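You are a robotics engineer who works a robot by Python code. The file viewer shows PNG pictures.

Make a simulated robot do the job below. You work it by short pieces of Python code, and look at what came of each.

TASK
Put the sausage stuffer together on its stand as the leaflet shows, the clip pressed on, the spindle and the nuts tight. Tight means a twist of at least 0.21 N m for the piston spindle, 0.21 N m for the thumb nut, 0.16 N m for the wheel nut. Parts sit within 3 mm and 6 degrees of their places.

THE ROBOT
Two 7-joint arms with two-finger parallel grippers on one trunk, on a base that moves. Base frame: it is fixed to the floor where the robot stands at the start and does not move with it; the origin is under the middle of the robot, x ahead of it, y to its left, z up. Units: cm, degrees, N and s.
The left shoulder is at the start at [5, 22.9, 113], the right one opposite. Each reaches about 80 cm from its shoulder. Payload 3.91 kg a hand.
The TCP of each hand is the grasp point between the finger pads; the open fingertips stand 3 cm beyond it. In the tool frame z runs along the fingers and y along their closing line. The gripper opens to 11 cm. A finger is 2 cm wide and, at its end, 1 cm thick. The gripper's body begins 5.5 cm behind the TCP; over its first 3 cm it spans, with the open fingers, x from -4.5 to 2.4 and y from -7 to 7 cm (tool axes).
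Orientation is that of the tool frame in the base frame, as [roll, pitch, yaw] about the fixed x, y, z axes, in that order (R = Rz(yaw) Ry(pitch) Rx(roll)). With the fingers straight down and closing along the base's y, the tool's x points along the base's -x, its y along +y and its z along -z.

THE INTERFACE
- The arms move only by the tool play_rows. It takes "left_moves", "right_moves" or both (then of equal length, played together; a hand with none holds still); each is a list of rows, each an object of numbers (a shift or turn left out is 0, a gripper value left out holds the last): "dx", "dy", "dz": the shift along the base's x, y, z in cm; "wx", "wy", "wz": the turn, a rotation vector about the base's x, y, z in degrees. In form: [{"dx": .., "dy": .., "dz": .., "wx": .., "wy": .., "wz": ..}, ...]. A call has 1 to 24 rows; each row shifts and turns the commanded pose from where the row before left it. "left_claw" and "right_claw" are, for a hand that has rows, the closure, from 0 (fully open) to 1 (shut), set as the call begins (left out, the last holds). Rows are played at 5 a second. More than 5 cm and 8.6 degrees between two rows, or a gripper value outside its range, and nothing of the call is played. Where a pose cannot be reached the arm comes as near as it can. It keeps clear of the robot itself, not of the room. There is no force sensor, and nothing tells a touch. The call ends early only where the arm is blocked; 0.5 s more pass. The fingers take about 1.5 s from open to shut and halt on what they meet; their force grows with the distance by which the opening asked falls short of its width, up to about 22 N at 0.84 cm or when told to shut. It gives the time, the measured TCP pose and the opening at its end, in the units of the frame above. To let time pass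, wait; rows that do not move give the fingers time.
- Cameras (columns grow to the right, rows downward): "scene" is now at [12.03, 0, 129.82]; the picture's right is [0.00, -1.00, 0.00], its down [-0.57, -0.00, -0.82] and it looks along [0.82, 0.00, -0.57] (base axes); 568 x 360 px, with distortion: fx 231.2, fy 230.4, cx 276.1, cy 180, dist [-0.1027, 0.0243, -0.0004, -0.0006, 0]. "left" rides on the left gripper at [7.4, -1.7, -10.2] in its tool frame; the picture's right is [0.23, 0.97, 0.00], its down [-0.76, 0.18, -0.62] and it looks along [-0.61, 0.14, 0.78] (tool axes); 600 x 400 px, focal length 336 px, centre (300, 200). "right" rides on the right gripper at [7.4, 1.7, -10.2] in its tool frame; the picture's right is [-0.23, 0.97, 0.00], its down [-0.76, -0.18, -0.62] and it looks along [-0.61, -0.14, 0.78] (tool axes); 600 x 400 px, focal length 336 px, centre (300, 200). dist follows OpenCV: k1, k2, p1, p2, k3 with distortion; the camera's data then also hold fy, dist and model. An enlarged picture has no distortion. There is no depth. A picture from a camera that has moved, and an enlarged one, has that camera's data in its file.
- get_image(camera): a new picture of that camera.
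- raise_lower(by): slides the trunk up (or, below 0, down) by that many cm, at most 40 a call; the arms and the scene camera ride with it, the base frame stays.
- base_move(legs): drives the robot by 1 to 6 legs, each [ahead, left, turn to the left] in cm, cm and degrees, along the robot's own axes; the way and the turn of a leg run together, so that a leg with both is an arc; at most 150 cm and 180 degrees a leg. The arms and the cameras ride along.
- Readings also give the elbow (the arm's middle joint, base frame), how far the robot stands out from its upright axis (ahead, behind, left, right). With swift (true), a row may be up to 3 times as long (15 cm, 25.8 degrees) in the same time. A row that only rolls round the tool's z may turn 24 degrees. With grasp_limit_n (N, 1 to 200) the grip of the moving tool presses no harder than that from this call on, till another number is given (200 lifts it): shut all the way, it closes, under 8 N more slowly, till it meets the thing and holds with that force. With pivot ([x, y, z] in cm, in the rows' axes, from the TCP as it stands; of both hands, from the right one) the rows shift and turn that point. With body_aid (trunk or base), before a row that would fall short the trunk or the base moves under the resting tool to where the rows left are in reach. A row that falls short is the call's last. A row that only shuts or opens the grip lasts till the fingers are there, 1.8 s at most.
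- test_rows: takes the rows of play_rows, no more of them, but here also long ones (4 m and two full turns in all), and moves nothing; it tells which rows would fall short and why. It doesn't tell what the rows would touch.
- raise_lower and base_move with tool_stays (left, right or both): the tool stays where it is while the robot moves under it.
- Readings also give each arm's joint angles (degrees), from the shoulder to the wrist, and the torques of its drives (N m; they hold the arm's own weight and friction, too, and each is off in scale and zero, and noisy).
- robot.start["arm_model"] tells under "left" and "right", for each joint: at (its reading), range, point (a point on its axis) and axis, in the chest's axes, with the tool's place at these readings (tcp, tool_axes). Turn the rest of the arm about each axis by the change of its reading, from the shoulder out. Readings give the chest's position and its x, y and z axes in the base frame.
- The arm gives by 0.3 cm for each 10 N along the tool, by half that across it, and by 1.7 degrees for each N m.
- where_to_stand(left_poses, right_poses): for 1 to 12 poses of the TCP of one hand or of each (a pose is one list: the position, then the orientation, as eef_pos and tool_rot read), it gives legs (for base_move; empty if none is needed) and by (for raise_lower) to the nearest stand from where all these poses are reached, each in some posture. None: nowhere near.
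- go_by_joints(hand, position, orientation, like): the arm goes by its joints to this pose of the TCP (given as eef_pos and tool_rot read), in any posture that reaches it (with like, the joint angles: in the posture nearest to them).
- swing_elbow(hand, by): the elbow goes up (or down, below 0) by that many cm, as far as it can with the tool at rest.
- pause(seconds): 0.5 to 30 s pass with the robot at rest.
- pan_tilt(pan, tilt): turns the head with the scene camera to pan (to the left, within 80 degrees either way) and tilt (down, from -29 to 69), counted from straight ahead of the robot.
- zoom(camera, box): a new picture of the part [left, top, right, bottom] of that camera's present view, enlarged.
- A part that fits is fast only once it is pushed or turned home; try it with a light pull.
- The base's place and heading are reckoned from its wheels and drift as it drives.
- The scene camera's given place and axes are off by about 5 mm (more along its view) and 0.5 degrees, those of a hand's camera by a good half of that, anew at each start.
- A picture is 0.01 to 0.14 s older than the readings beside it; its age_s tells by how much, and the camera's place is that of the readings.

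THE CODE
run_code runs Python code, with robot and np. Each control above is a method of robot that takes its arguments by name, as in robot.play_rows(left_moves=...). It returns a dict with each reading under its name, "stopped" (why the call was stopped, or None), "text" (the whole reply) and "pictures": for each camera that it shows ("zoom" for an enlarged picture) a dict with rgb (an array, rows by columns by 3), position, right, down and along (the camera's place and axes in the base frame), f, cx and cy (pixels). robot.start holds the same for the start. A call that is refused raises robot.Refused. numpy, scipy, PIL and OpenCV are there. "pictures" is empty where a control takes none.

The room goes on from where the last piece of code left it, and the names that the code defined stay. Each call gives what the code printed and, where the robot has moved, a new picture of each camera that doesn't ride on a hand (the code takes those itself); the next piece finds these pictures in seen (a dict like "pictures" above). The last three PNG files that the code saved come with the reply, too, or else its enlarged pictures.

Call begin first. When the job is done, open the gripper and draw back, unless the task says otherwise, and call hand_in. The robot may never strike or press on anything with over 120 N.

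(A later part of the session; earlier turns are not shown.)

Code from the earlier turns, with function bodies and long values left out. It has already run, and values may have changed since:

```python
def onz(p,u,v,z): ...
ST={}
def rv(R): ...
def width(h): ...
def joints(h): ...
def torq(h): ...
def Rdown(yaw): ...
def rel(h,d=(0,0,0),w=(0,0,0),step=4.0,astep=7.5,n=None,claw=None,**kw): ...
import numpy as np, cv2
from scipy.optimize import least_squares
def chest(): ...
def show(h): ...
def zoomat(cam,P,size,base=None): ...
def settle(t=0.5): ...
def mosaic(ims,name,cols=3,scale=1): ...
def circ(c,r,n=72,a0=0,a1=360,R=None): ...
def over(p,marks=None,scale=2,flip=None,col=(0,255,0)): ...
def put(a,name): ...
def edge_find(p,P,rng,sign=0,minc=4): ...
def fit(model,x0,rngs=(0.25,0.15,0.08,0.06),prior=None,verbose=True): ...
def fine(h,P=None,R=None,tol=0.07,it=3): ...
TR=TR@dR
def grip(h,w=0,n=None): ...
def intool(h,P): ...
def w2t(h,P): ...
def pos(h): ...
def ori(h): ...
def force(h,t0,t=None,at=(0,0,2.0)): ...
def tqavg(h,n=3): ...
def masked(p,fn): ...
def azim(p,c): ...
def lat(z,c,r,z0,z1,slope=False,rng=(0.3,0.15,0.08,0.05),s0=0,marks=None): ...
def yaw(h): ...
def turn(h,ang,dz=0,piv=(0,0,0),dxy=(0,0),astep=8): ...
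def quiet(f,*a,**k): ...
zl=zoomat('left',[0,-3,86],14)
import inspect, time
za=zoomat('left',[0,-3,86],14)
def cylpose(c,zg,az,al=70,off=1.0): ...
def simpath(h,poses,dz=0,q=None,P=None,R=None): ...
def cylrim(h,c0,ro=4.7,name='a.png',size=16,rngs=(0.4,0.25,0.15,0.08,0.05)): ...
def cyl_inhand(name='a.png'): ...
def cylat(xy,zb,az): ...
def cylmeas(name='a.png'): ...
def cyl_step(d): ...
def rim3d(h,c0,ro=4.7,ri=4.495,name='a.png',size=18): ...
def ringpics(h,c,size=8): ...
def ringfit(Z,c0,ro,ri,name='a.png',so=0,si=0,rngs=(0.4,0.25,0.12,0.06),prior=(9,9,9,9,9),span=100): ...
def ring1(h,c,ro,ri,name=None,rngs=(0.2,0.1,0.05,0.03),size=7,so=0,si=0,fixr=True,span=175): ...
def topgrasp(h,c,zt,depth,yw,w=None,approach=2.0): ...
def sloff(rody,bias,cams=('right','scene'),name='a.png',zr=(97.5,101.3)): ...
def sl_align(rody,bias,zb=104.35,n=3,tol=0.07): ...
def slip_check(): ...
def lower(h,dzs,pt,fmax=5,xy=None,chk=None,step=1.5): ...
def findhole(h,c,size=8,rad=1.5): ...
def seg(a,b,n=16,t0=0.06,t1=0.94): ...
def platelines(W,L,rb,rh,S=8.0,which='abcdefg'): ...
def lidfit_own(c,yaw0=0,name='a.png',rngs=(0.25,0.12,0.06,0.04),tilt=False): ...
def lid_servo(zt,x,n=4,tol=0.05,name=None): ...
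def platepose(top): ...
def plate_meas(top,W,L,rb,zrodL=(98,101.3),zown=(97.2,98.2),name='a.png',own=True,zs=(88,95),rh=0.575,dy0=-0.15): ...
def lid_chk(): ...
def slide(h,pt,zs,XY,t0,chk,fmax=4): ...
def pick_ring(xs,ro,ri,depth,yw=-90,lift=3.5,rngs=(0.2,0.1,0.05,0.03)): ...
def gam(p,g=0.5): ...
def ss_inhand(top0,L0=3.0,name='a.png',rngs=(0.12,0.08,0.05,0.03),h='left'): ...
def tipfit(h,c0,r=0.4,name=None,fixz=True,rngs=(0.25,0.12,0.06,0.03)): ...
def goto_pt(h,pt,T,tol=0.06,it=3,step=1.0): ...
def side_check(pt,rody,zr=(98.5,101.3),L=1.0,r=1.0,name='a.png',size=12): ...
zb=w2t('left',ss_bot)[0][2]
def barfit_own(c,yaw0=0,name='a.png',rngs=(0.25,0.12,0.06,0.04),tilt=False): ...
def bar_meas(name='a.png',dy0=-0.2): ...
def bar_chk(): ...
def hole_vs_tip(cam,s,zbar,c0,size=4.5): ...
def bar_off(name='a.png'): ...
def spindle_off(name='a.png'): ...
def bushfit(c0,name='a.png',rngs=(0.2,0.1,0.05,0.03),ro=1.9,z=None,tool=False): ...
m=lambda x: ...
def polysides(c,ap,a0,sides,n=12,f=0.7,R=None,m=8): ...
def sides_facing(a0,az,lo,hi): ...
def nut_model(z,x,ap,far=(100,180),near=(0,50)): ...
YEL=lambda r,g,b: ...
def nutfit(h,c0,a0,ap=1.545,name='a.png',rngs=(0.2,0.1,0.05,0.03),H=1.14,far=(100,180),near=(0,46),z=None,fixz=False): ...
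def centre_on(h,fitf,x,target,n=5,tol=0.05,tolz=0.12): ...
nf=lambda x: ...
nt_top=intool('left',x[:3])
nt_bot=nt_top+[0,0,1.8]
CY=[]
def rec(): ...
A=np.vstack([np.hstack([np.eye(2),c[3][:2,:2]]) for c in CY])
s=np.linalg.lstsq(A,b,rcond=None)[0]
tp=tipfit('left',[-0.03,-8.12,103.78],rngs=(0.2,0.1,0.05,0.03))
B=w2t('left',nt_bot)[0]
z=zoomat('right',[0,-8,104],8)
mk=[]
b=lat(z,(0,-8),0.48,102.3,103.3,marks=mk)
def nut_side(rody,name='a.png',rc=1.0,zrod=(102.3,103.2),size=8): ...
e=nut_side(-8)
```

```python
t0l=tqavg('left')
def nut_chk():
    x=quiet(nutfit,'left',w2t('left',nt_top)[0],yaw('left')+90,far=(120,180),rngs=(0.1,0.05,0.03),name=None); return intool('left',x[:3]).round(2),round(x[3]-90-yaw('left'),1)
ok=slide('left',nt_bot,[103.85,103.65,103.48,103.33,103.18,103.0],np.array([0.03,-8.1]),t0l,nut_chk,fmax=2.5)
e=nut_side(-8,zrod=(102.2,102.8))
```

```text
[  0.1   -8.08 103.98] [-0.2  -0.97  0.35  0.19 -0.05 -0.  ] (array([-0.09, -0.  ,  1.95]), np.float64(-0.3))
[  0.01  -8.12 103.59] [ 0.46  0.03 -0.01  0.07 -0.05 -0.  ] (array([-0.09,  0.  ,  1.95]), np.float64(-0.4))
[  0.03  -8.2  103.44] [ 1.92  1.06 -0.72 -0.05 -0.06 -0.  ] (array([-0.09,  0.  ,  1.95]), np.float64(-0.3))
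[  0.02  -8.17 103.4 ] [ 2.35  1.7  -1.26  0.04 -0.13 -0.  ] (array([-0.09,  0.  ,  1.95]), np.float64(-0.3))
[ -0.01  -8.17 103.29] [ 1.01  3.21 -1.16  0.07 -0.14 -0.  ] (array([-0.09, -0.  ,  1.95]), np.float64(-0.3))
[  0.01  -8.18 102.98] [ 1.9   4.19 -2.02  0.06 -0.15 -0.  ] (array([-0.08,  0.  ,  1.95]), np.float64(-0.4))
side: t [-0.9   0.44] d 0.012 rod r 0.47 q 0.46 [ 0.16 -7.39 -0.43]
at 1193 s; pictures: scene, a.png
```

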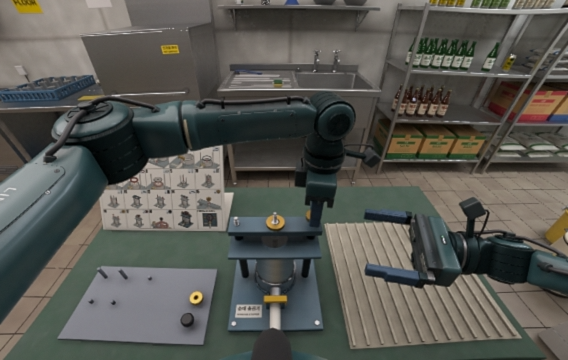

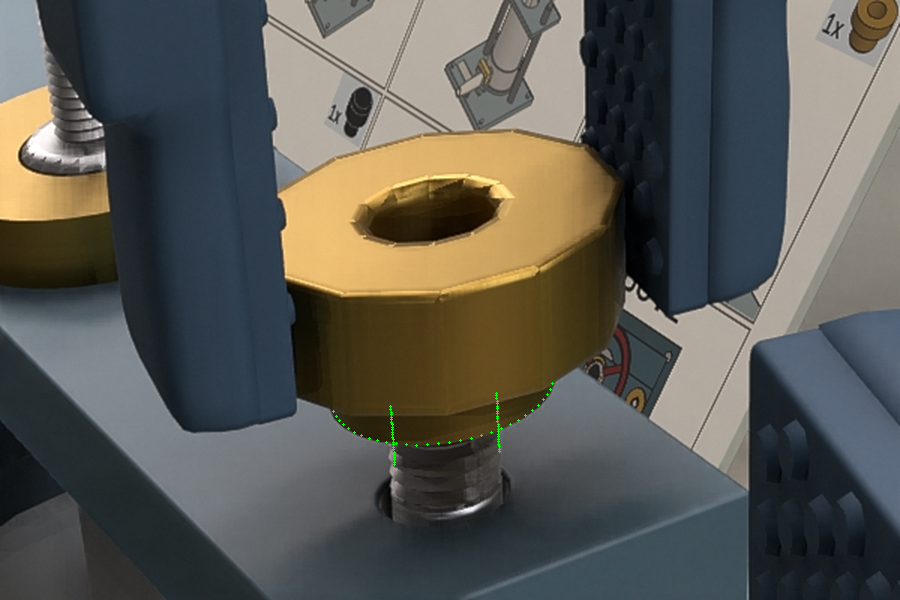

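```python
def fstep(h,t0,dz,gain=0.025,at=(0,0,2.8)):
    F=force(h,t0,at=at); c=np.clip(-F[:2]*gain,-0.12,0.12); p0=pos(h)
    rel(h,[c[0],c[1],-dz],step=0.3); settle(); F=force(h,t0,at=at)
    print('c',c.round(2),'dz %.2f got %.2f'%(dz,p0[2]-pos(h)[2]),w2t(h,nt_bot)[0],'F',F.round(2)); return F
for k in range(5):
    F=fstep('left',t0l,0.12)
    if F[2]<-3: break
print(nut_chk()); e=nut_side(-8,zrod=(102.15,102.5))
```

```text
c [-0.05 -0.1 ] dz 0.12 got 0.21 [  0.01  -8.2  102.77] F [ 0.41  2.33 -1.35  0.09 -0.11  0.01]
c [-0.01 -0.06] dz 0.12 got 0.10 [ -0.02  -8.1  102.67] F [ 0.58  3.19  0.06  0.06 -0.09  0.02]
c [-0.01 -0.08] dz 0.12 got -0.00 [ -0.02  -8.1  102.68] F [-0.38  0.16 -3.28  0.06 -0.14  0.02]
(array([-0.06, -0.  ,  1.97]), np.float64(-0.3))
side: t [-0.9   0.44] d -0.000 rod r 0.47 q 0.00 [-0.25 -8.24 -0.01]
at 1196 s; pictures: scene, a.png
```

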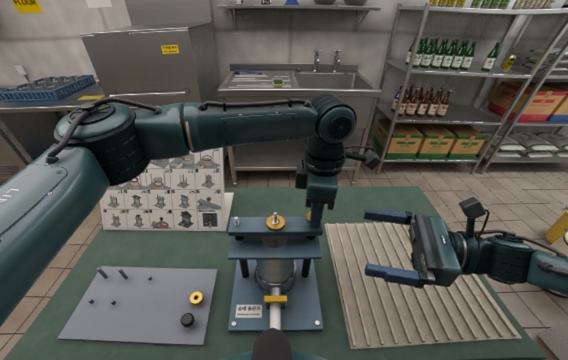

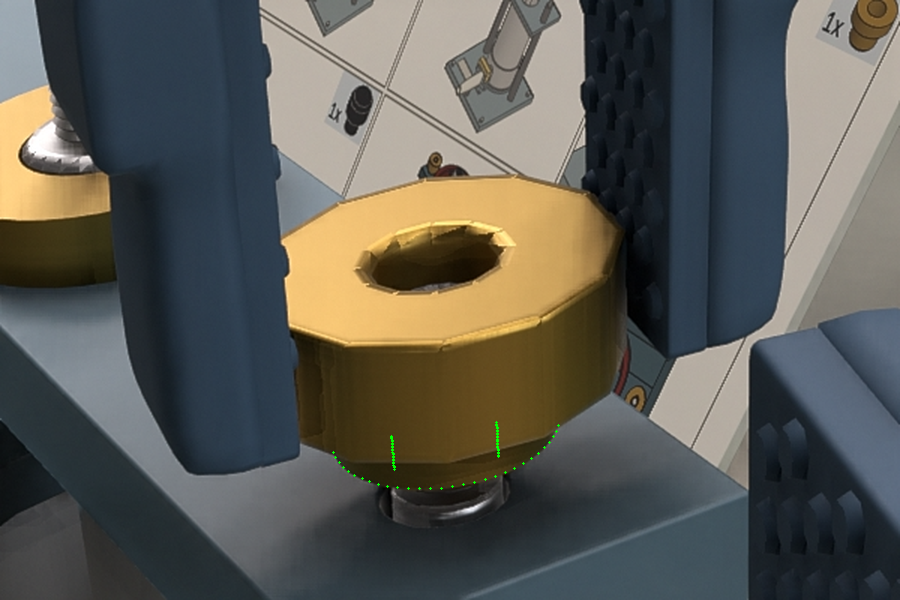

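```python
def nut_turn(angs,piv,t0,pitch=0.15,fz=-3,tqstop=0.09,chk=True):
    for a in angs:
        F=force('left',t0,at=(0,0,2.8)); c=np.clip(-F[:2]*0.015,-0.08,0.08)*(np.abs(F[:2])>2); dz=pitch*a/360+np.clip((F[2]-fz)*0.02,-0.06,0.06)
        r=turn('left',-a,dz,piv=(piv[0],piv[1],0),dxy=c,astep=10); F=force('left',t0,at=(0,0,2.8)); dq=torq('left')[6]-t0[6]
        print('yaw %.0f'%yaw('left'),w2t('left',nt_bot)[0],'w',width('left'),'dtq7 %.2f'%dq,'F',F[:3].round(1),nut_chk() if chk else '')
        if abs(dq)>tqstop or r.get('stopped'): return False
    return True
ok=nut_turn([60]*5,(-0.15,0.03),t0l)
put(over(zoomat('right',[0,-8,103.5],8),None,1.5),'a.png'); show('left')
```

```text
yaw 20 [ -0.16  -8.08 102.56] w 3.05 dtq7 -0.05 F [ 2.2 -3.3 -1.4] (array([-0.07, -0.  ,  1.98]), np.float64(-0.4))
yaw -40 [ -0.25  -7.91 102.58] w 3.05 dtq7 -0.03 F [-0.7 -4.7 -1.9] (array([-0.07,  0.  ,  1.97]), np.float64(-0.1))
yaw -100 [ -0.04  -7.84 102.52] w 3.05 dtq7 -0.04 F [-5.1 -2.  -3.5] (array([-0.06,  0.  ,  1.97]), np.float64(0.0))
yaw -160 [  0.2   -7.83 102.45] w 3.05 dtq7 -0.03 F [-5.7 -2.1 -5.5] (array([-0.06, -0.  ,  1.97]), np.float64(0.0))
yaw 140 [  0.1   -8.01 102.37] w 3.05 dtq7 -0.02 F [-3.7 -2.7 -3.7] (array([-0.05, -0.  ,  1.96]), np.float64(0.1))
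left P [  0.14  -8.04 106.1 ] rot(vs down) [ -0.06   0.13 139.83] w 3.05 j [  90.6   -0.3  -88.2   77.5   90.2  -91.8 -142.2] tq [13.17 -1.82  4.85  0.64  0.4   0.38  0.03] elbow [ -8.02  20.81 124.49] chest [-44.13   0.23 123.74]
at 1207 s; pictures: scene, a.png
```

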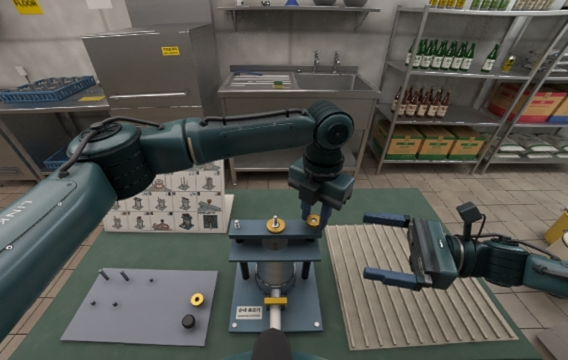

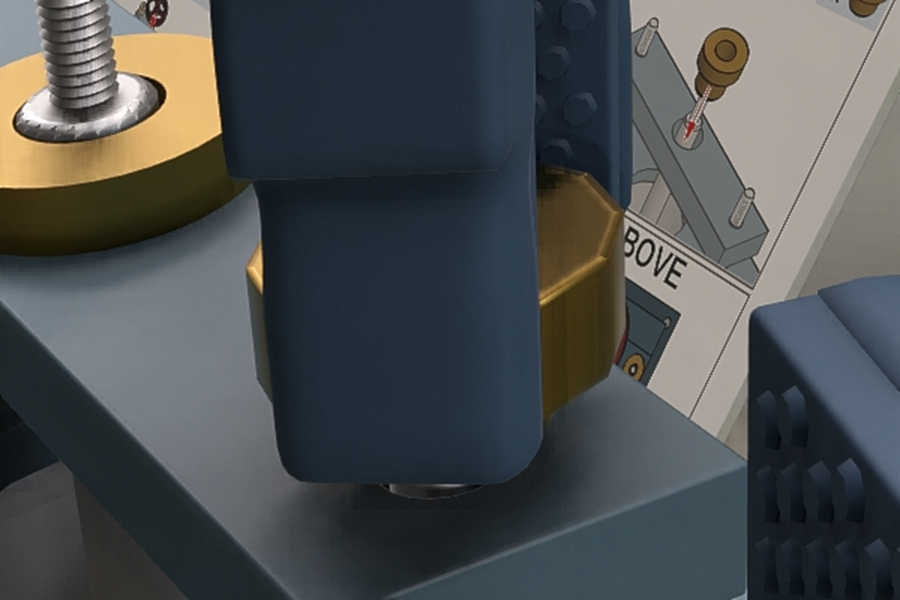

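```python
def rewind(rody,a_nut,ztop,y0=80,w=4.6,name='a.png'):
    rel('left',[0,0,0.1]); grip('left',w)
    back=(y0-yaw('left'))%360; rel('left',[0,0,0],[0,0,back],astep=20); settle()
    x=nutfit('left',[-0.03,rody-0.12+(0.2 if rody>0 else 0),ztop],a_nut,name=name,far=(120,180),rngs=(0.3,0.2,0.1,0.05,0.03))
    dy=(x[3]-90-yaw('left')+15)%30-15
    print('nut',x,'dyaw %.1f'%dy); return x,dy
def gap(rody,name='b.png'):
    z=zoomat('right',[0,rody,102.9],7); put(over(z,None,1.5),name); return z
x,dy=rewind(-8,yaw('left')+90,104.2); zg=gap(-8)
```

```text
fit [-0.022, -8.167, 104.231, 229.92, 1.18] n 69 med|r| mm 0.01 inl 1.00
nut [ -0.02  -8.17 104.23 229.92   1.18] dyaw 0.0
at 1212 s; pictures: scene, a.png, b.png
```

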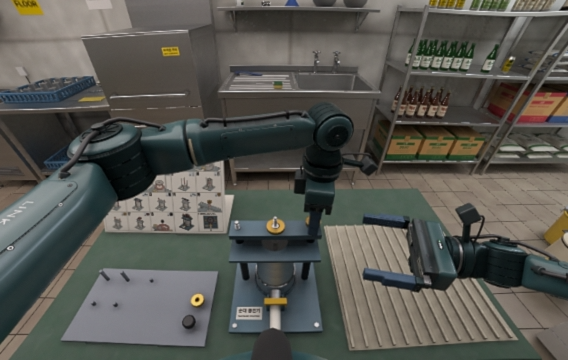

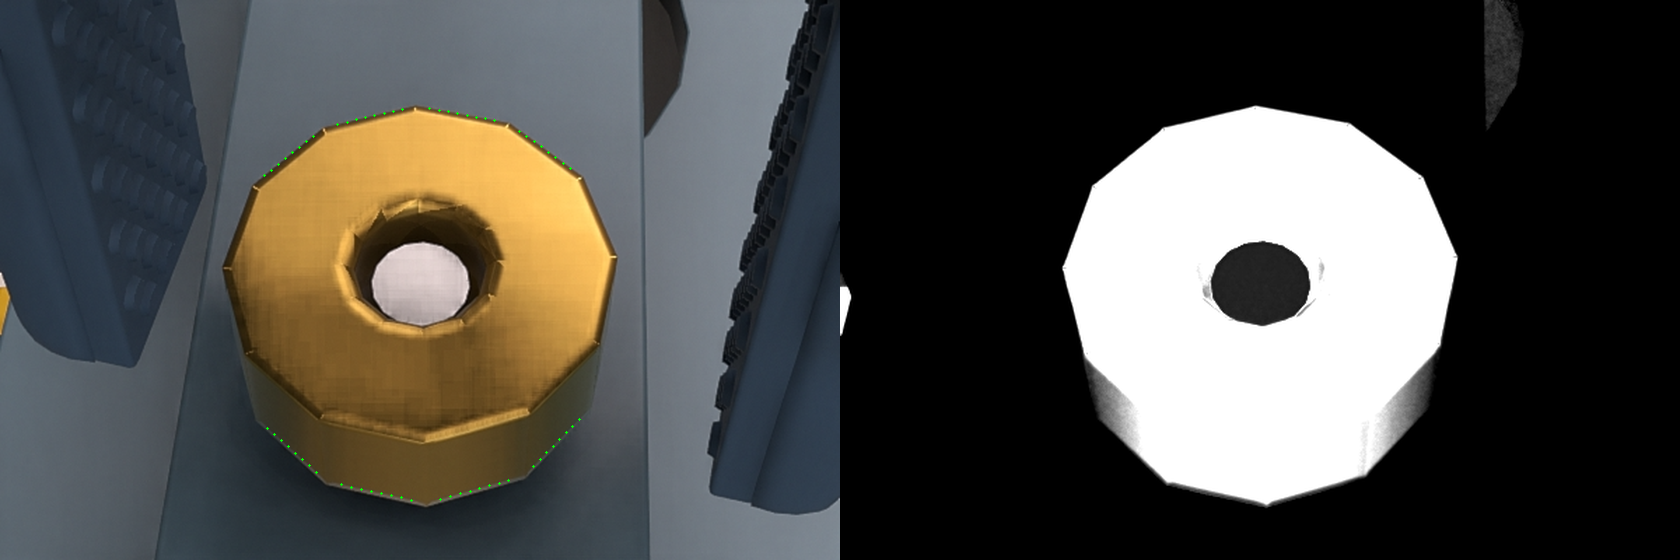

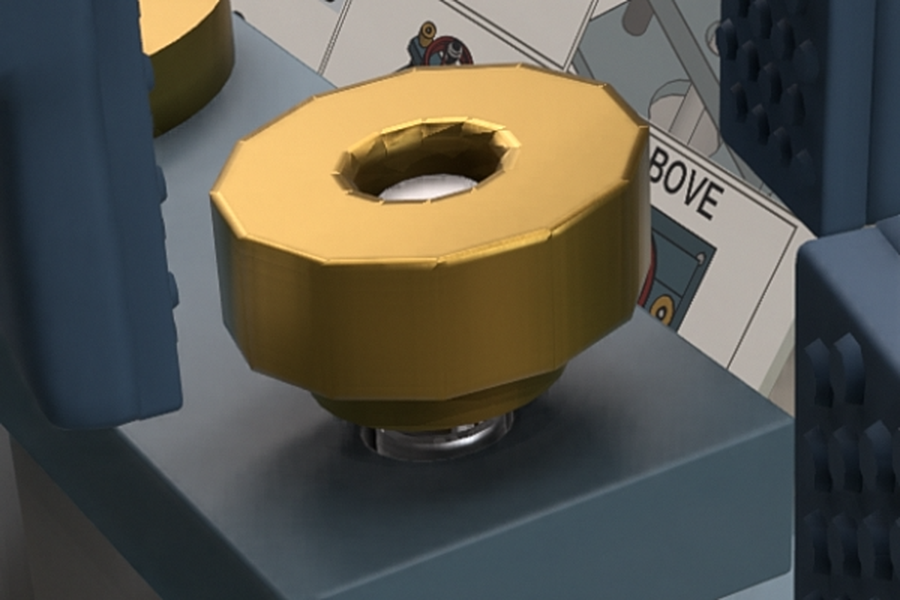

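```python
def tipdepth(x):
    z=zoomat('left',x[:3]-[0,0,0.3],3); g=masked(z,lambda r,g,b:1-((r-b)/(r+b+10)-0.05)/0.2); a=azim(z,x[:2])
    m=lambda y:[(g,circ([x[0],x[1],y[0]],0.4,20,a+100,a+260),-1)]
    y=fit(m,[x[2]-0.25],rngs=(0.3,0.15,0.06),verbose=False); return x[2]-y[0]
def regrip(x,dy):
    global nt_top,nt_bot
    if abs(dy)>0.7: rel('left',[0,0,0],[0,0,dy]); settle()
    nf=lambda x:quiet(nutfit,'left',x[:3],x[3],name=None,far=(120,180))
    x=centre_on('left',nf,x,[0.09,-0.01,1.9],tol=0.07,n=4)
    t0=tqavg('left',2); w=grip('left',0); x=nf(x); nt_top=intool('left',x[:3]); nt_bot=nt_top+[0,0,1.8]
    print('w',w,'top',nt_top,'F',force('left',t0,at=(0,0,2.8))[:3].round(1),'tq7 base',t0[6]); return t0,x
print('tip depth',tipdepth(x))
t0l,x=regrip(x,dy)
z0=pos('left')[2]; rel('left',[0,0,0.2]); settle(); print('pull',pos('left')[2]-z0,force('left',t0l,at=(0,0,2.8))[:3].round(1),nut_chk(),tipdepth(quiet(nutfit,'left',w2t('left',nt_top)[0],x[3],name=None,far=(120,180))))
rel('left',[0,0,-0.25]); settle()
ok=nut_turn([75]*4,(nt_top[0]-0.09,0.02),t0l,fz=-1.5)
x,dy=rewind(-8,yaw('left')+90,104.1); print('tip depth',tipdepth(x)); zg=gap(-8)
```

```text
tip depth 0.3949189257107406
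in tool [ 0.14 -0.01  1.91]
w 3.08 top [ 0.12 -0.01  1.92] F [-0.4  0.4 -0. ] tq7 base 0.04
pull 0.005550735699813458 [-0.3 -2.   1.5] (array([ 0.12, -0.01,  1.91]), np.float64(-0.0)) 0.38488482261432466
yaw 5 [ -0.22  -8.03 102.46] w 3.08 dtq7 0.00 F [ 0.4 -5.7 -7.2] (array([0.11, 0.  , 1.93]), np.float64(-0.2))
yaw -70 [ -0.17  -7.86 102.41] w 3.08 dtq7 0.01 F [-0.8 -2.4 -3. ] (array([0.12, 0.  , 1.92]), np.float64(-0.0))
yaw -145 [  0.08  -7.81 102.32] w 3.08 dtq7 -0.02 F [-2.7 -2.7 -2.9] (array([0.13, 0.  , 1.91]), np.float64(0.2))
yaw 140 [  0.09  -8.06 102.32] w 3.08 dtq7 -0.03 F [-3.3 -0.  -2.7] (array([ 0.14, -0.  ,  1.9 ]), np.float64(0.4))
fit [-0.047, -8.118, 104.154, 229.983, 1.149] n 61 med|r| mm 0.01 inl 1.00
nut [ -0.05  -8.12 104.15 229.98   1.15] dyaw -0.1
tip depth 0.2648242176670834
at 1233 s; pictures: scene, a.png, b.png
```

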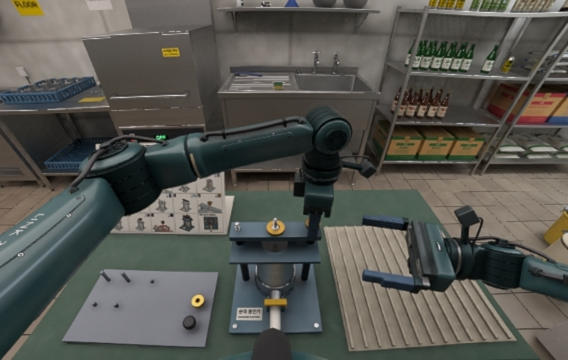

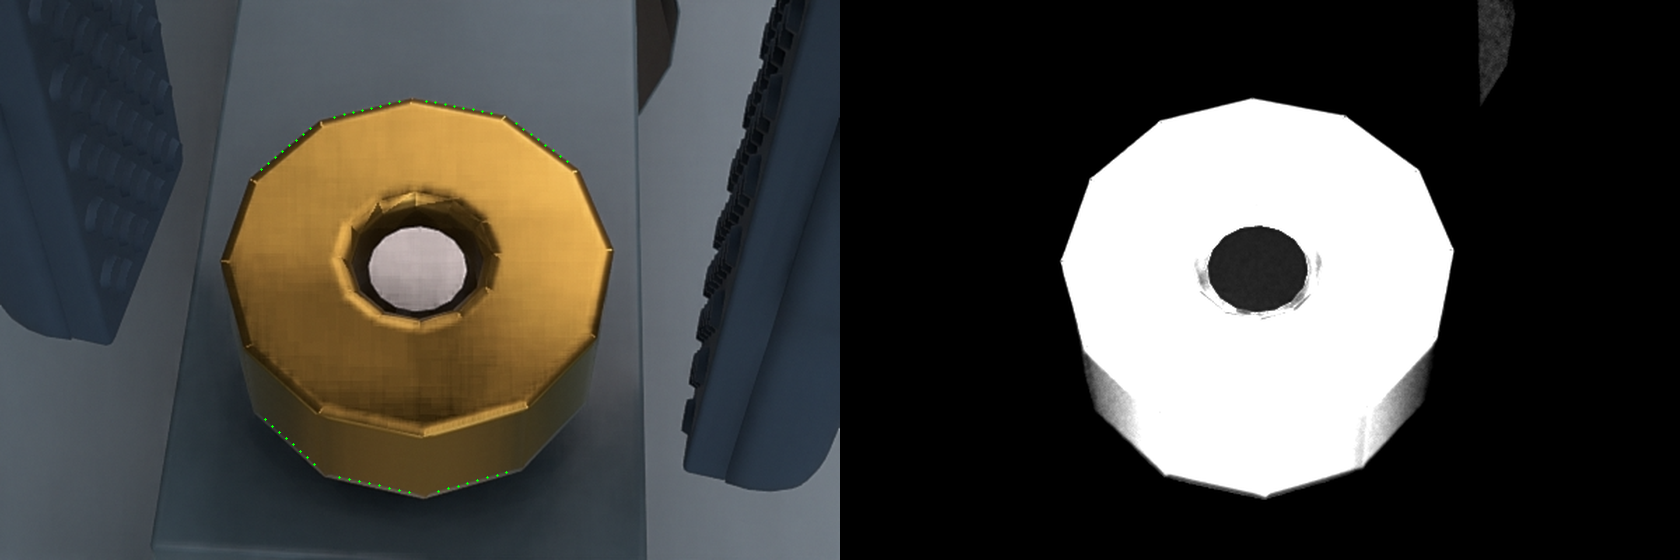

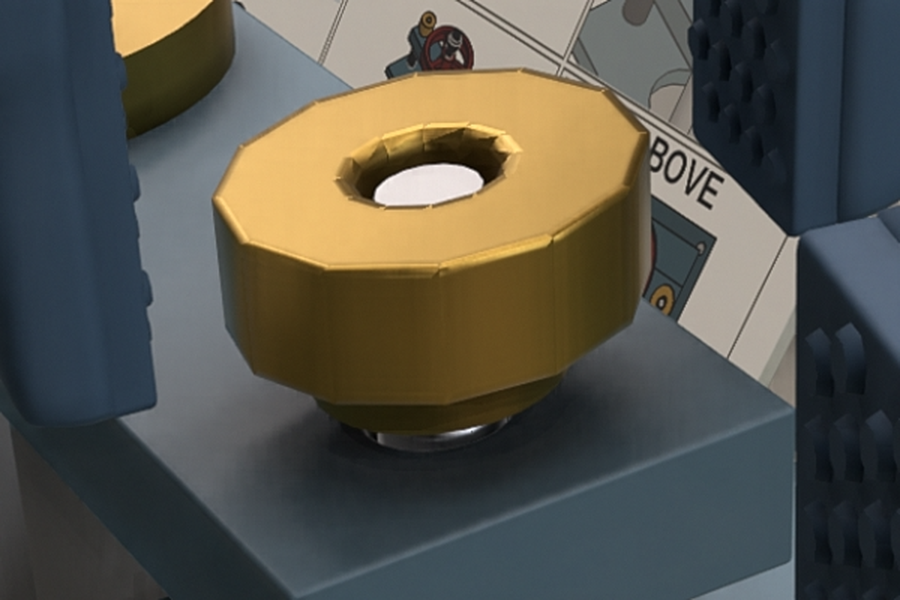

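```python
t0l,x=regrip(x,dy)
ok=nut_turn([60]*5,(nt_top[0]-0.09,0.02),t0l,fz=-1.5)
print(ok,chest())
if ok:
    x,dy=rewind(-8,yaw('left')+90,104.0); print('tip depth',tipdepth(x)); zg=gap(-8)
```

```text
in tool [ 0.08 -0.1   1.89]
w 3.05 top [ 0.09 -0.01  1.9 ] F [-2.4  0.8 -0.8] tq7 base 0.05
yaw 20 [ -0.15  -8.06 102.27] w 3.05 dtq7 -0.04 F [ 2.7 -2.6 -3.5] (array([ 0.08, -0.01,  1.89]), np.float64(-0.2))
yaw -40 [ -0.18  -7.93 102.2 ] w 3.05 dtq7 0.01 F [ 0.9 -2.7 -0.8] (array([ 0.09, -0.  ,  1.89]), np.float64(0.2))
yaw -100 [ -0.03  -7.77 102.28] w 3.05 dtq7 -0.06 F [-1.2 -2.4 -0.7] (array([ 0.08, -0.  ,  1.89]), np.float64(-0.3))
yaw -160 [  0.17  -7.86 102.22] w 3.05 dtq7 -0.03 F [-2.3  0.3 -2.5] (array([ 0.09, -0.01,  1.89]), np.float64(-0.0))
yaw 140 [  0.11  -8.07 102.12] w 3.05 dtq7 -0.04 F [ 0.1  4.6 -2.3] (array([ 0.1 , -0.  ,  1.89]), np.float64(0.2))
True [-44.28   0.05 124.99]
fit [-0.039, -8.111, 104.034, 229.658, 1.149] n 61 med|r| mm 0.01 inl 1.00
nut [ -0.04  -8.11 104.03 229.66   1.15] dyaw -0.6
tip depth 0.1401563159856778
at 1252 s; pictures: scene, a.png, b.png
```

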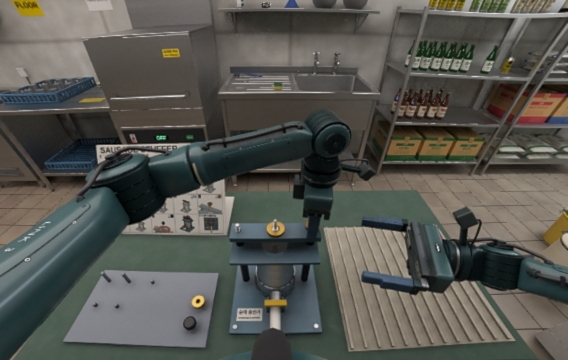

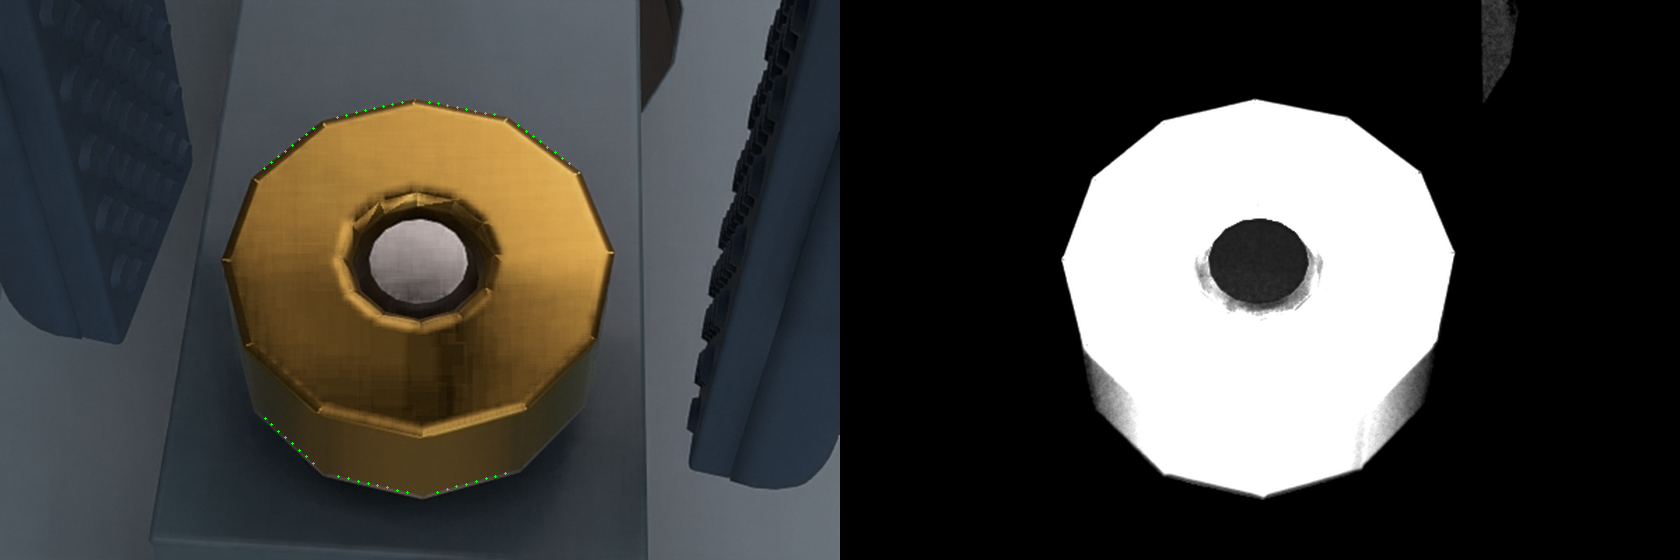

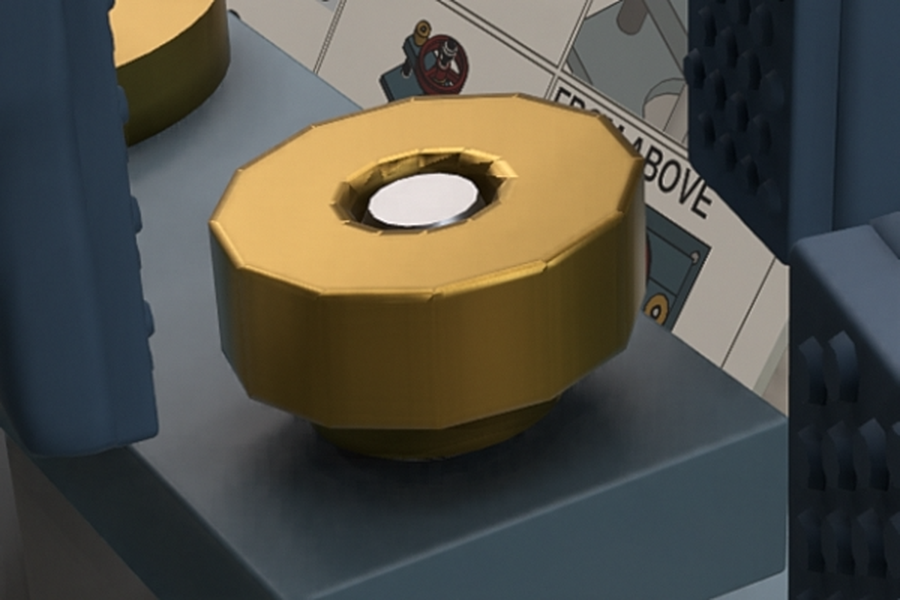

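```python
t0l,x=regrip(x,dy)
ok=nut_turn([30]*10,(nt_top[0]-0.09,0.02),t0l,fz=-1.5,chk=False,tqstop=0.085)
print(ok,chest(),nut_chk())
if ok:
    x,dy=rewind(-8,yaw('left')+90,103.9); print('tip depth',tipdepth(x)); zg=gap(-8)
```

```text
in tool [ 0.16 -0.06  1.92]
w 3.03 top [ 0.17 -0.01  1.92] F [-1.6 -0.1  0.3] tq7 base 0.045
yaw 50 [ -0.14  -8.15 102.19] w 3.03 dtq7 -0.01 F [-0.4 -0.5 -2.4] 
yaw 20 [ -0.13  -8.09 102.13] w 3.03 dtq7 -0.00 F [ 0.4 -2.7 -2.4] 
yaw -10 [ -0.2   -7.99 102.21] w 3.03 dtq7 -0.01 F [ 0.4 -0.3 -2.2] 
yaw -40 [ -0.29  -8.01 102.15] w 3.03 dtq7 -0.03 F [ 1.  -2.5 -3.2] 
yaw -70 [ -0.16  -7.79 102.2 ] w 3.03 dtq7 -0.01 F [-1.1 -2.2 -1. ] 
yaw -100 [ -0.11  -7.78 102.11] w 3.03 dtq7 -0.03 F [-2.8 -0.5 -0.3] 
yaw -130 [  0.05  -7.86 102.18] w 3.03 dtq7 -0.02 F [-2.4 -1.1 -0.3] 
yaw -160 [  0.13  -7.86 102.08] w 3.03 dtq7 -0.01 F [-1.6 -1.7 -2.6] 
yaw 170 [  0.2   -7.99 102.1 ] w 3.03 dtq7 -0.00 F [-0.8  0.7 -2.4] 
yaw 140 [  0.13  -8.05 102.02] w 3.03 dtq7 -0.01 F [-1.2  2.8  0.2] 
True [-44.13   0.09 124.68] (array([ 0.18, -0.01,  1.92]), np.float64(-0.1))
fit [0.015, -8.196, 103.867, 229.733, 1.147] n 61 med|r| mm 0.01 inl 1.00
nut [  0.01  -8.2  103.87 229.73   1.15] dyaw -0.3
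tip depth 0.01237835734828252
at 1275 s; pictures: scene, a.png, b.png
```

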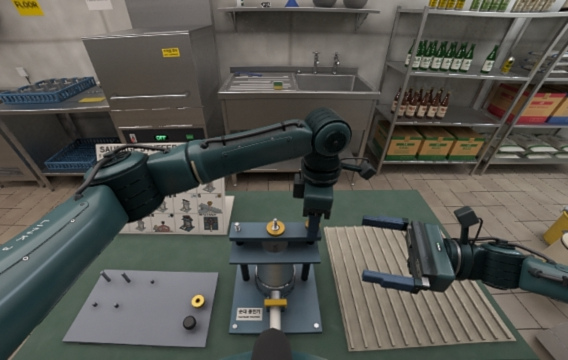

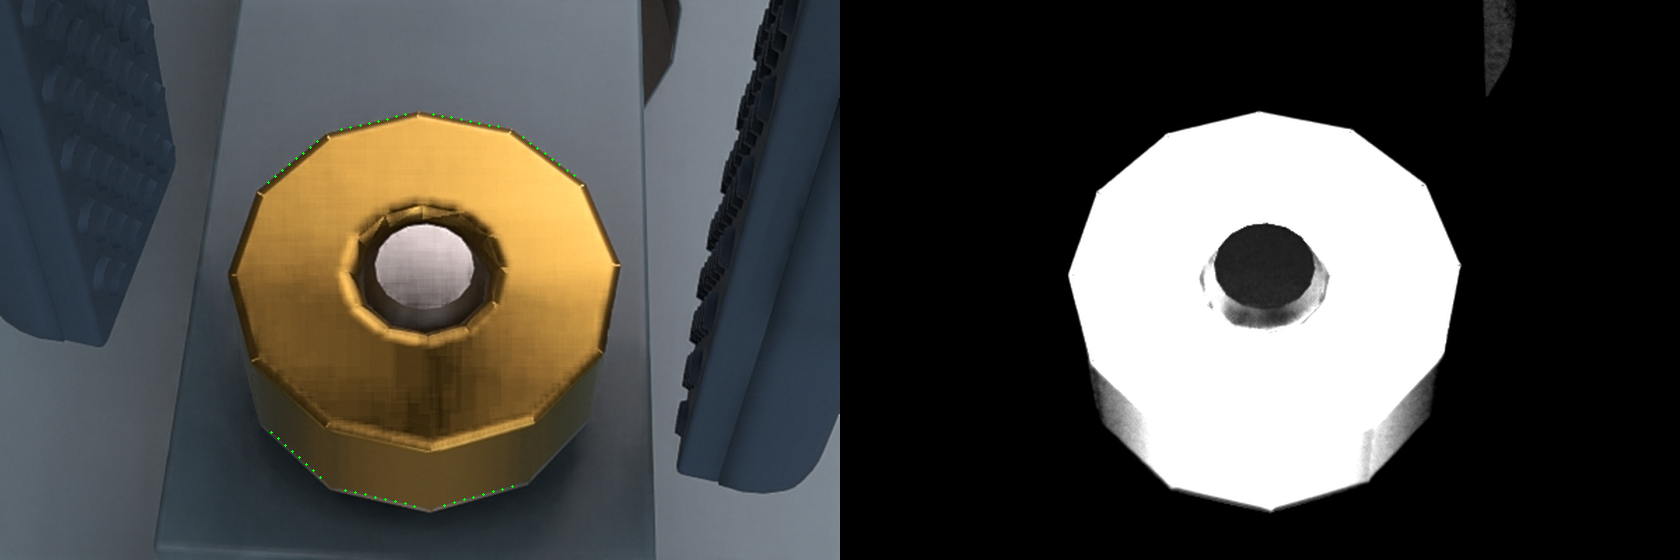

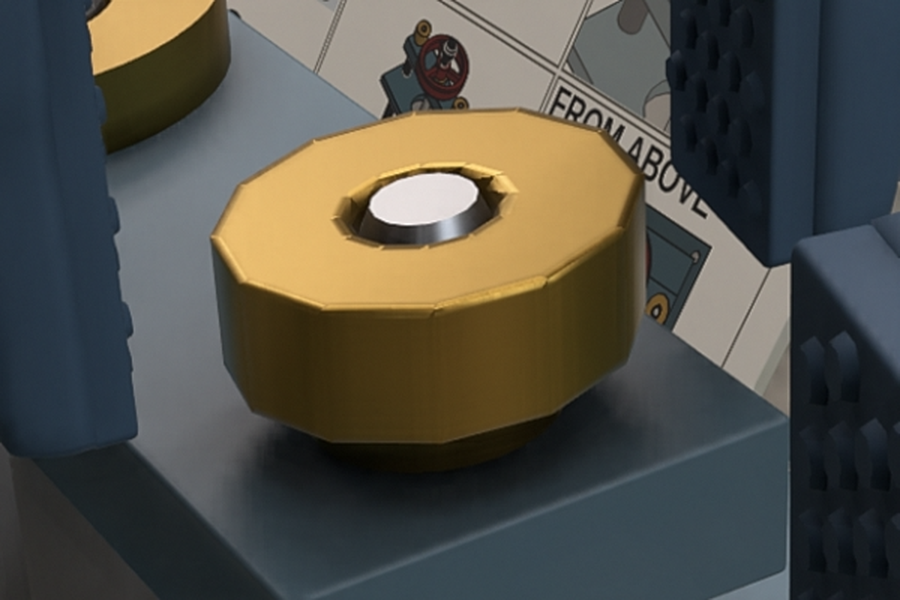

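```python
t0l,x=regrip(x,dy)
ok=nut_turn([20]*15,(nt_top[0]-0.09,0.02),t0l,fz=-1.5,chk=False,tqstop=0.085)
print(ok,chest(),nut_chk())
if ok:
    x,dy=rewind(-8,yaw('left')+90,103.8); print('tip depth',tipdepth(x))
zg=gap(-8)
```

```text
in tool [ 0.14 -0.12  1.9 ]
w 3.07 top [ 0.14 -0.02  1.88] F [-2.5  0.5  0.4] tq7 base 0.045
yaw 60 [ -0.06  -8.13 102.06] w 3.07 dtq7 0.01 F [-0.  -0.5 -2.6] 
yaw 40 [ -0.16  -8.15 102.05] w 3.07 dtq7 -0.04 F [ 0.5 -2.7 -0.4] 
yaw 20 [ -0.2   -8.04 102.04] w 3.07 dtq7 -0.00 F [ 2.6 -2.7 -0.2] 
yaw 0 [ -0.23  -8.04 102.04] w 3.07 dtq7 -0.04 F [ 2.2 -1.1 -1.6] 
yaw -20 [ -0.22  -7.95 101.97] w 3.07 dtq7 -0.04 F [ 1.5 -3.2 -2.2] 
yaw -40 [ -0.25  -7.93 101.93] w 3.07 dtq7 -0.01 F [ 1.6 -2.9 -2.2] 
yaw -60 [ -0.19  -7.9  101.96] w 3.07 dtq7 -0.00 F [ 0.8 -0.6 -2.4] 
yaw -80 [ -0.05  -7.8  102.01] w 3.07 dtq7 -0.04 F [ 1.5 -2.6 -0.8] 
yaw -100 [ -0.18  -7.91 101.94] w 3.07 dtq7 -0.02 F [ 0.6 -2.4 -3. ] 
yaw -120 [ -0.08  -7.76 101.95] w 3.07 dtq7 -0.06 F [-1.1 -1.9 -3.1] 
yaw -140 [  0.12  -7.89 101.98] w 3.07 dtq7 -0.07 F [-4.3  1.2 -2.6] 
yaw -160 [  0.15  -7.83 101.97] w 3.07 dtq7 -0.10 F [-1.5  0.2 -0.7] 
False [-44.14   0.17 124.99] (array([ 0.14, -0.01,  1.88]), np.float64(-0.1))
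at 1292 s; pictures: scene, b.png
```

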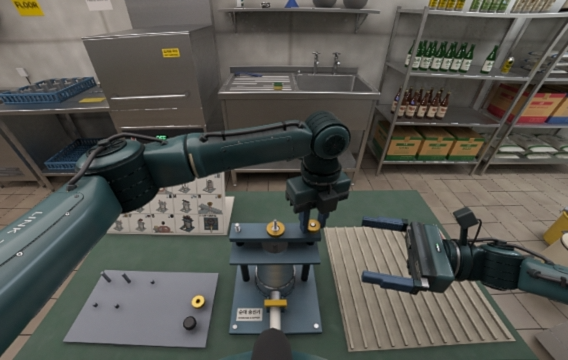

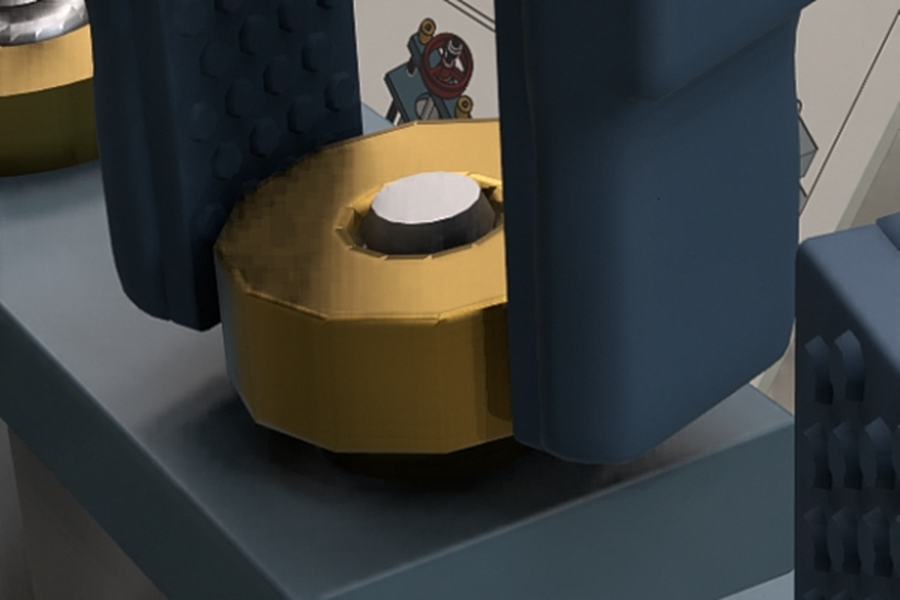

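```python
ok=nut_turn([10]*6,(nt_top[0]-0.09,0.02),t0l,fz=-1.5,chk=True,tqstop=0.31)
print(ok,joints('left'))
```

```text
yaw -170 [  0.12  -7.92 101.95] w 3.07 dtq7 -0.12 F [-4.   1.1 -0.5] (array([ 0.13, -0.01,  1.89]), np.float64(-0.1))
yaw -180 [  0.15  -7.9  101.95] w 3.07 dtq7 -0.12 F [-1.6  0.3 -0.5] (array([ 0.13, -0.01,  1.89]), np.float64(0.1))
yaw 170 [  0.15  -7.81 101.88] w 3.07 dtq7 -0.15 F [-1.9  0.4 -2.2] (array([ 0.13, -0.01,  1.89]), np.float64(0.3))
yaw 160 [  0.15  -7.96 101.97] w 3.07 dtq7 -0.17 F [-1.4  0.3 -2.5] (array([ 0.13, -0.01,  1.89]), np.float64(0.5))
yaw 150 [  0.14  -8.02 101.89] w 3.07 dtq7 -0.18 F [-2.3  0.9 -0.4] (array([ 0.14, -0.01,  1.89]), np.float64(0.9))
yaw 140 [  0.14  -8.08 101.94] w 3.07 dtq7 -0.20 F [-0.1  2.1 -2.3] (array([ 0.15, -0.01,  1.88]), np.float64(1.1))
True [  85.9    0.1  -85.3   78.4   85.1  -93.4 -141.4]
at 1299 s; pictures: scene, 4020_zoom.png, 4025_zoom.png, 4030_zoom.png
```

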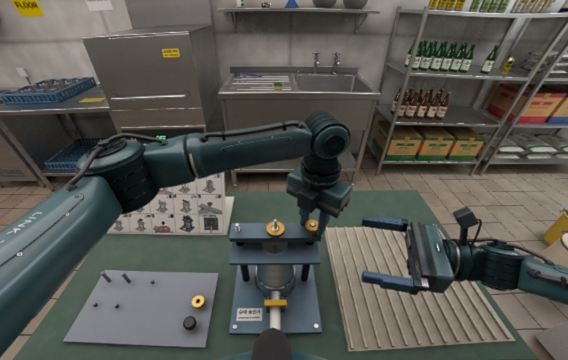

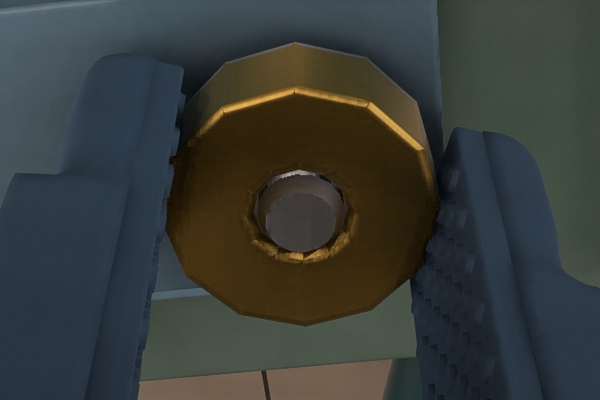

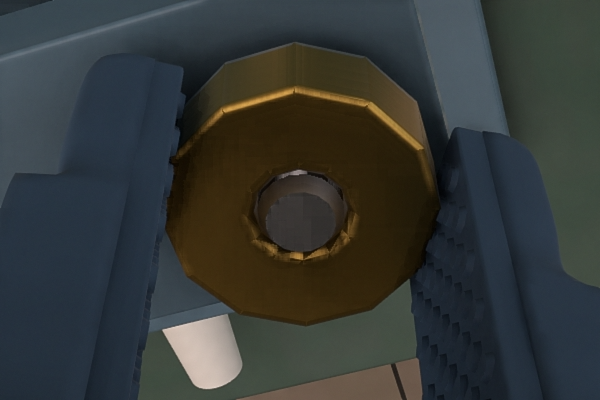

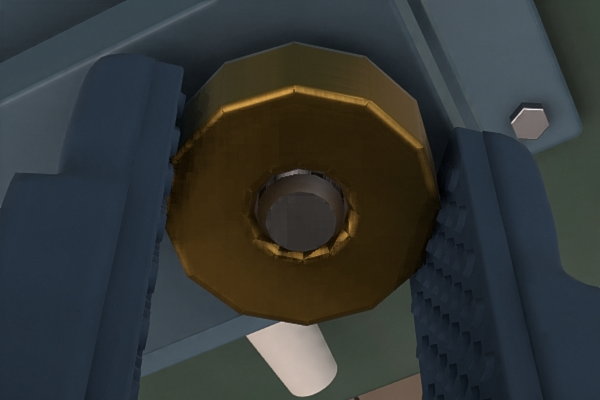

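```python
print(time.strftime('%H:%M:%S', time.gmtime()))
for i in range(3):
    robot.pause(seconds=1); settle(); print(torq('left')[6]-t0l[6])
def edge_profile(z,c,r,a0,a1,n=400,rng=0.1,sign=0):
    P=circ(c,r,n,a0,a1); uv,nn,st,k=edge_find(z,P,rng,sign); Q=np.array([onz(z,u,v,c[2]) for u,v in uv])
    return np.linspace(a0,a1,n),np.hypot(Q[:,0]-c[0],Q[:,1]-c[1]),st
def harmonics(a,r,st,Ns=(16,20,24,28,32,36,40,48,64)):
    ok=st>0; a=np.radians(a[ok]); r=r[ok]; out={}
    for N in Ns:
        t=(a-a.mean())/(np.ptp(a)/2); A=np.stack([np.cos(N*a),np.sin(N*a)]+[t**k for k in range(4)],1)
        s=least_squares(lambda x:A@x-r,np.linalg.lstsq(A,r,rcond=None)[0],loss='cauchy',f_scale=0.01).x
        out[N]=(round(float(np.hypot(s[0],s[1])),4),round(float(np.degrees(np.arctan2(s[1],s[0]))/N%(360/N)),1))
    return out
for nm,z in(('zl',zl),('za',za),('zb',zb)):
    m=lambda x:[(z,circ([x[0],x[1],86.8],x[2],60,-70,30),-1),(z,circ([x[0],x[1],86.8],x[2],30,150,195),-1)]
    x=fit(m,[-0.2,0,4.15],rngs=(0.25,0.12,0.06))
    a,r,st=edge_profile(z,[x[0],x[1],86.8],x[2],-70,30,sign=-1); print(nm,harmonics(a,r,st))
put(over(z,[k[1] for k in m(x)],2),'a.png')
```

```text
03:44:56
-0.115
-0.08499999999999999
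-0.055
fit [-0.191, 0.044, 4.11] n 67 med|r| mm 0.03 inl 1.00
zl {16: (0.0003, 18.5), 20: (0.0005, 17.9), 24: (0.0003, 4.5), 28: (0.0004, 5.6), 32: (0.0001, 6.8), 36: (0.0003, 7.3), 40: (0.0049, 3.4), 48: (0.0002, 2.8), 64: (0.0001, 5.0)}
fit [-0.193, 0.029, 4.11] n 66 med|r| mm 0.03 inl 1.00
za {16: (0.0002, 9.4), 20: (0.0005, 10.4), 24: (0.0002, 12.7), 28: (0.0003, 1.3), 32: (0.0003, 2.9), 36: (0.0002, 5.5), 40: (0.0047, 3.2), 48: (0.0003, 6.4), 64: (0.0001, 1.5)}
Traceback (most recent call last):
  File "code242", line 16, in <module>
    x=fit(m,[-0.2,0,4.15],rngs=(0.25,0.12,0.06))
  File "code3", line 20, in proj
    P=np.atleast_2d(np.array(P,float))-np.array(p['position'])
                                                ~^^^^^^^^^^^^
IndexError: invalid index to scalar variable.
at 1303 s; pictures: scene
```

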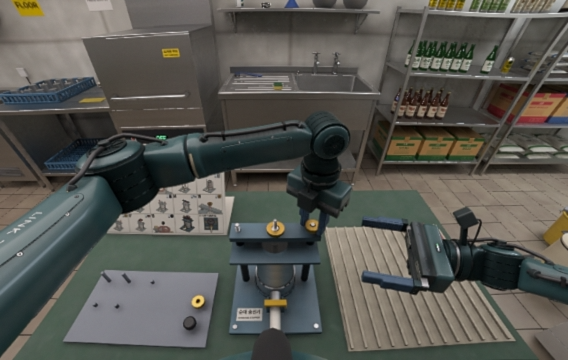

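```python
def turn_read(a,piv,n=3,astep=5):
    pv=ori('left')@np.array([piv[0],piv[1],0.]); pv[2]=0
    rel('left',[0,0,-0.15*a/360],[0,0,-a],astep=astep,pivot=[float(v) for v in TR@pv]); T=[(ST['t'],torq('left')[6]-t0l[6])]
    for i in range(n): settle(); T.append((ST['t'],torq('left')[6]-t0l[6]))
    T=np.array(T); T[:,0]-=T[0,0]; return T
for k in range(2):
    t_=ST['t']; T=turn_read(10,(0.04,0.02),4); print('took %.2f'%(ST['t']-T[-1,0]-t_),T.T.round(3).tolist(),nut_chk(),joints('left')[6])
```

```text
took 0.80 [[0.0, 0.5, 1.0, 1.5, 2.0], [-0.305, -0.195, -0.185, -0.105, -0.105]] (array([ 0.18, -0.01,  1.87]), np.float64(1.9)) -151.6
took 0.80 [[0.0, 0.5, 1.0, 1.5, 2.1], [-0.295, -0.205, -0.175, -0.105, -0.115]] (array([ 0.21, -0.01,  1.87]), np.float64(3.5)) -161.5
at 1309 s; pictures: scene, 4047_zoom.png, 4055_zoom.png
```

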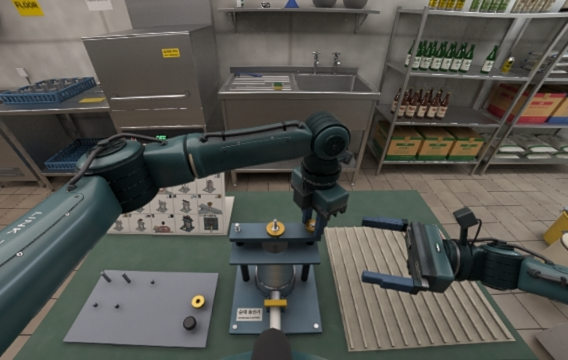

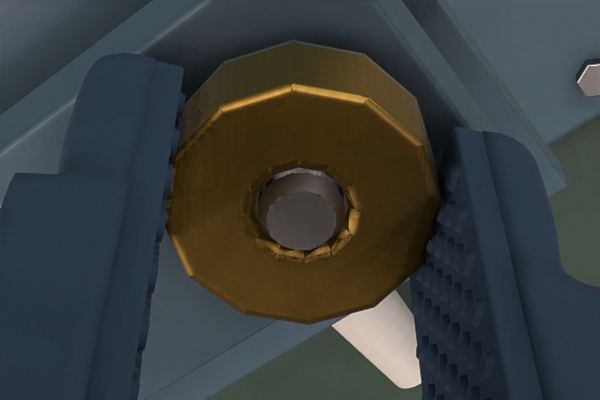

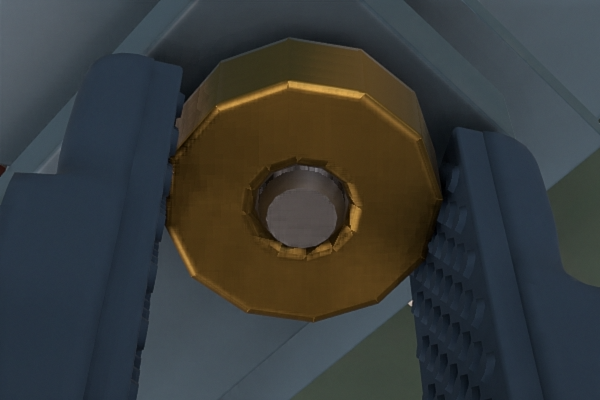

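```python
grip('left',4.6)
rel('left',[0,0,0],[0,0,25],astep=10); settle()
for k in range(2):
    T=turn_read(10,(0,0),2); print('free',T.T.round(3).tolist())
x=nutfit('left',w2t('left',[0.1,0,1.88])[0],yaw('left')+90-1.5,name='a.png',far=(120,180),rngs=(0.3,0.2,0.1,0.05,0.03))
dy=(x[3]-90-yaw('left')+15)%30-15; print(dy,tipdepth(x),yaw('left'),joints('left'))
```

```text
free [[0.0, 0.5, 1.0], [-0.015, 0.035, 0.015]]
free [[0.0, 0.5, 1.0], [-0.025, 0.055, 0.015]]
fit [0.113, -8.048, 103.703, 213.768, 1.128] n 69 med|r| mm 0.03 inl 1.00
-1.649313356927152 -0.10218190218333234 125.41703037020797 [  85.     0.   -84.5   78.2   84.2  -94.4 -156.7]
at 1315 s; pictures: scene, a.png
```

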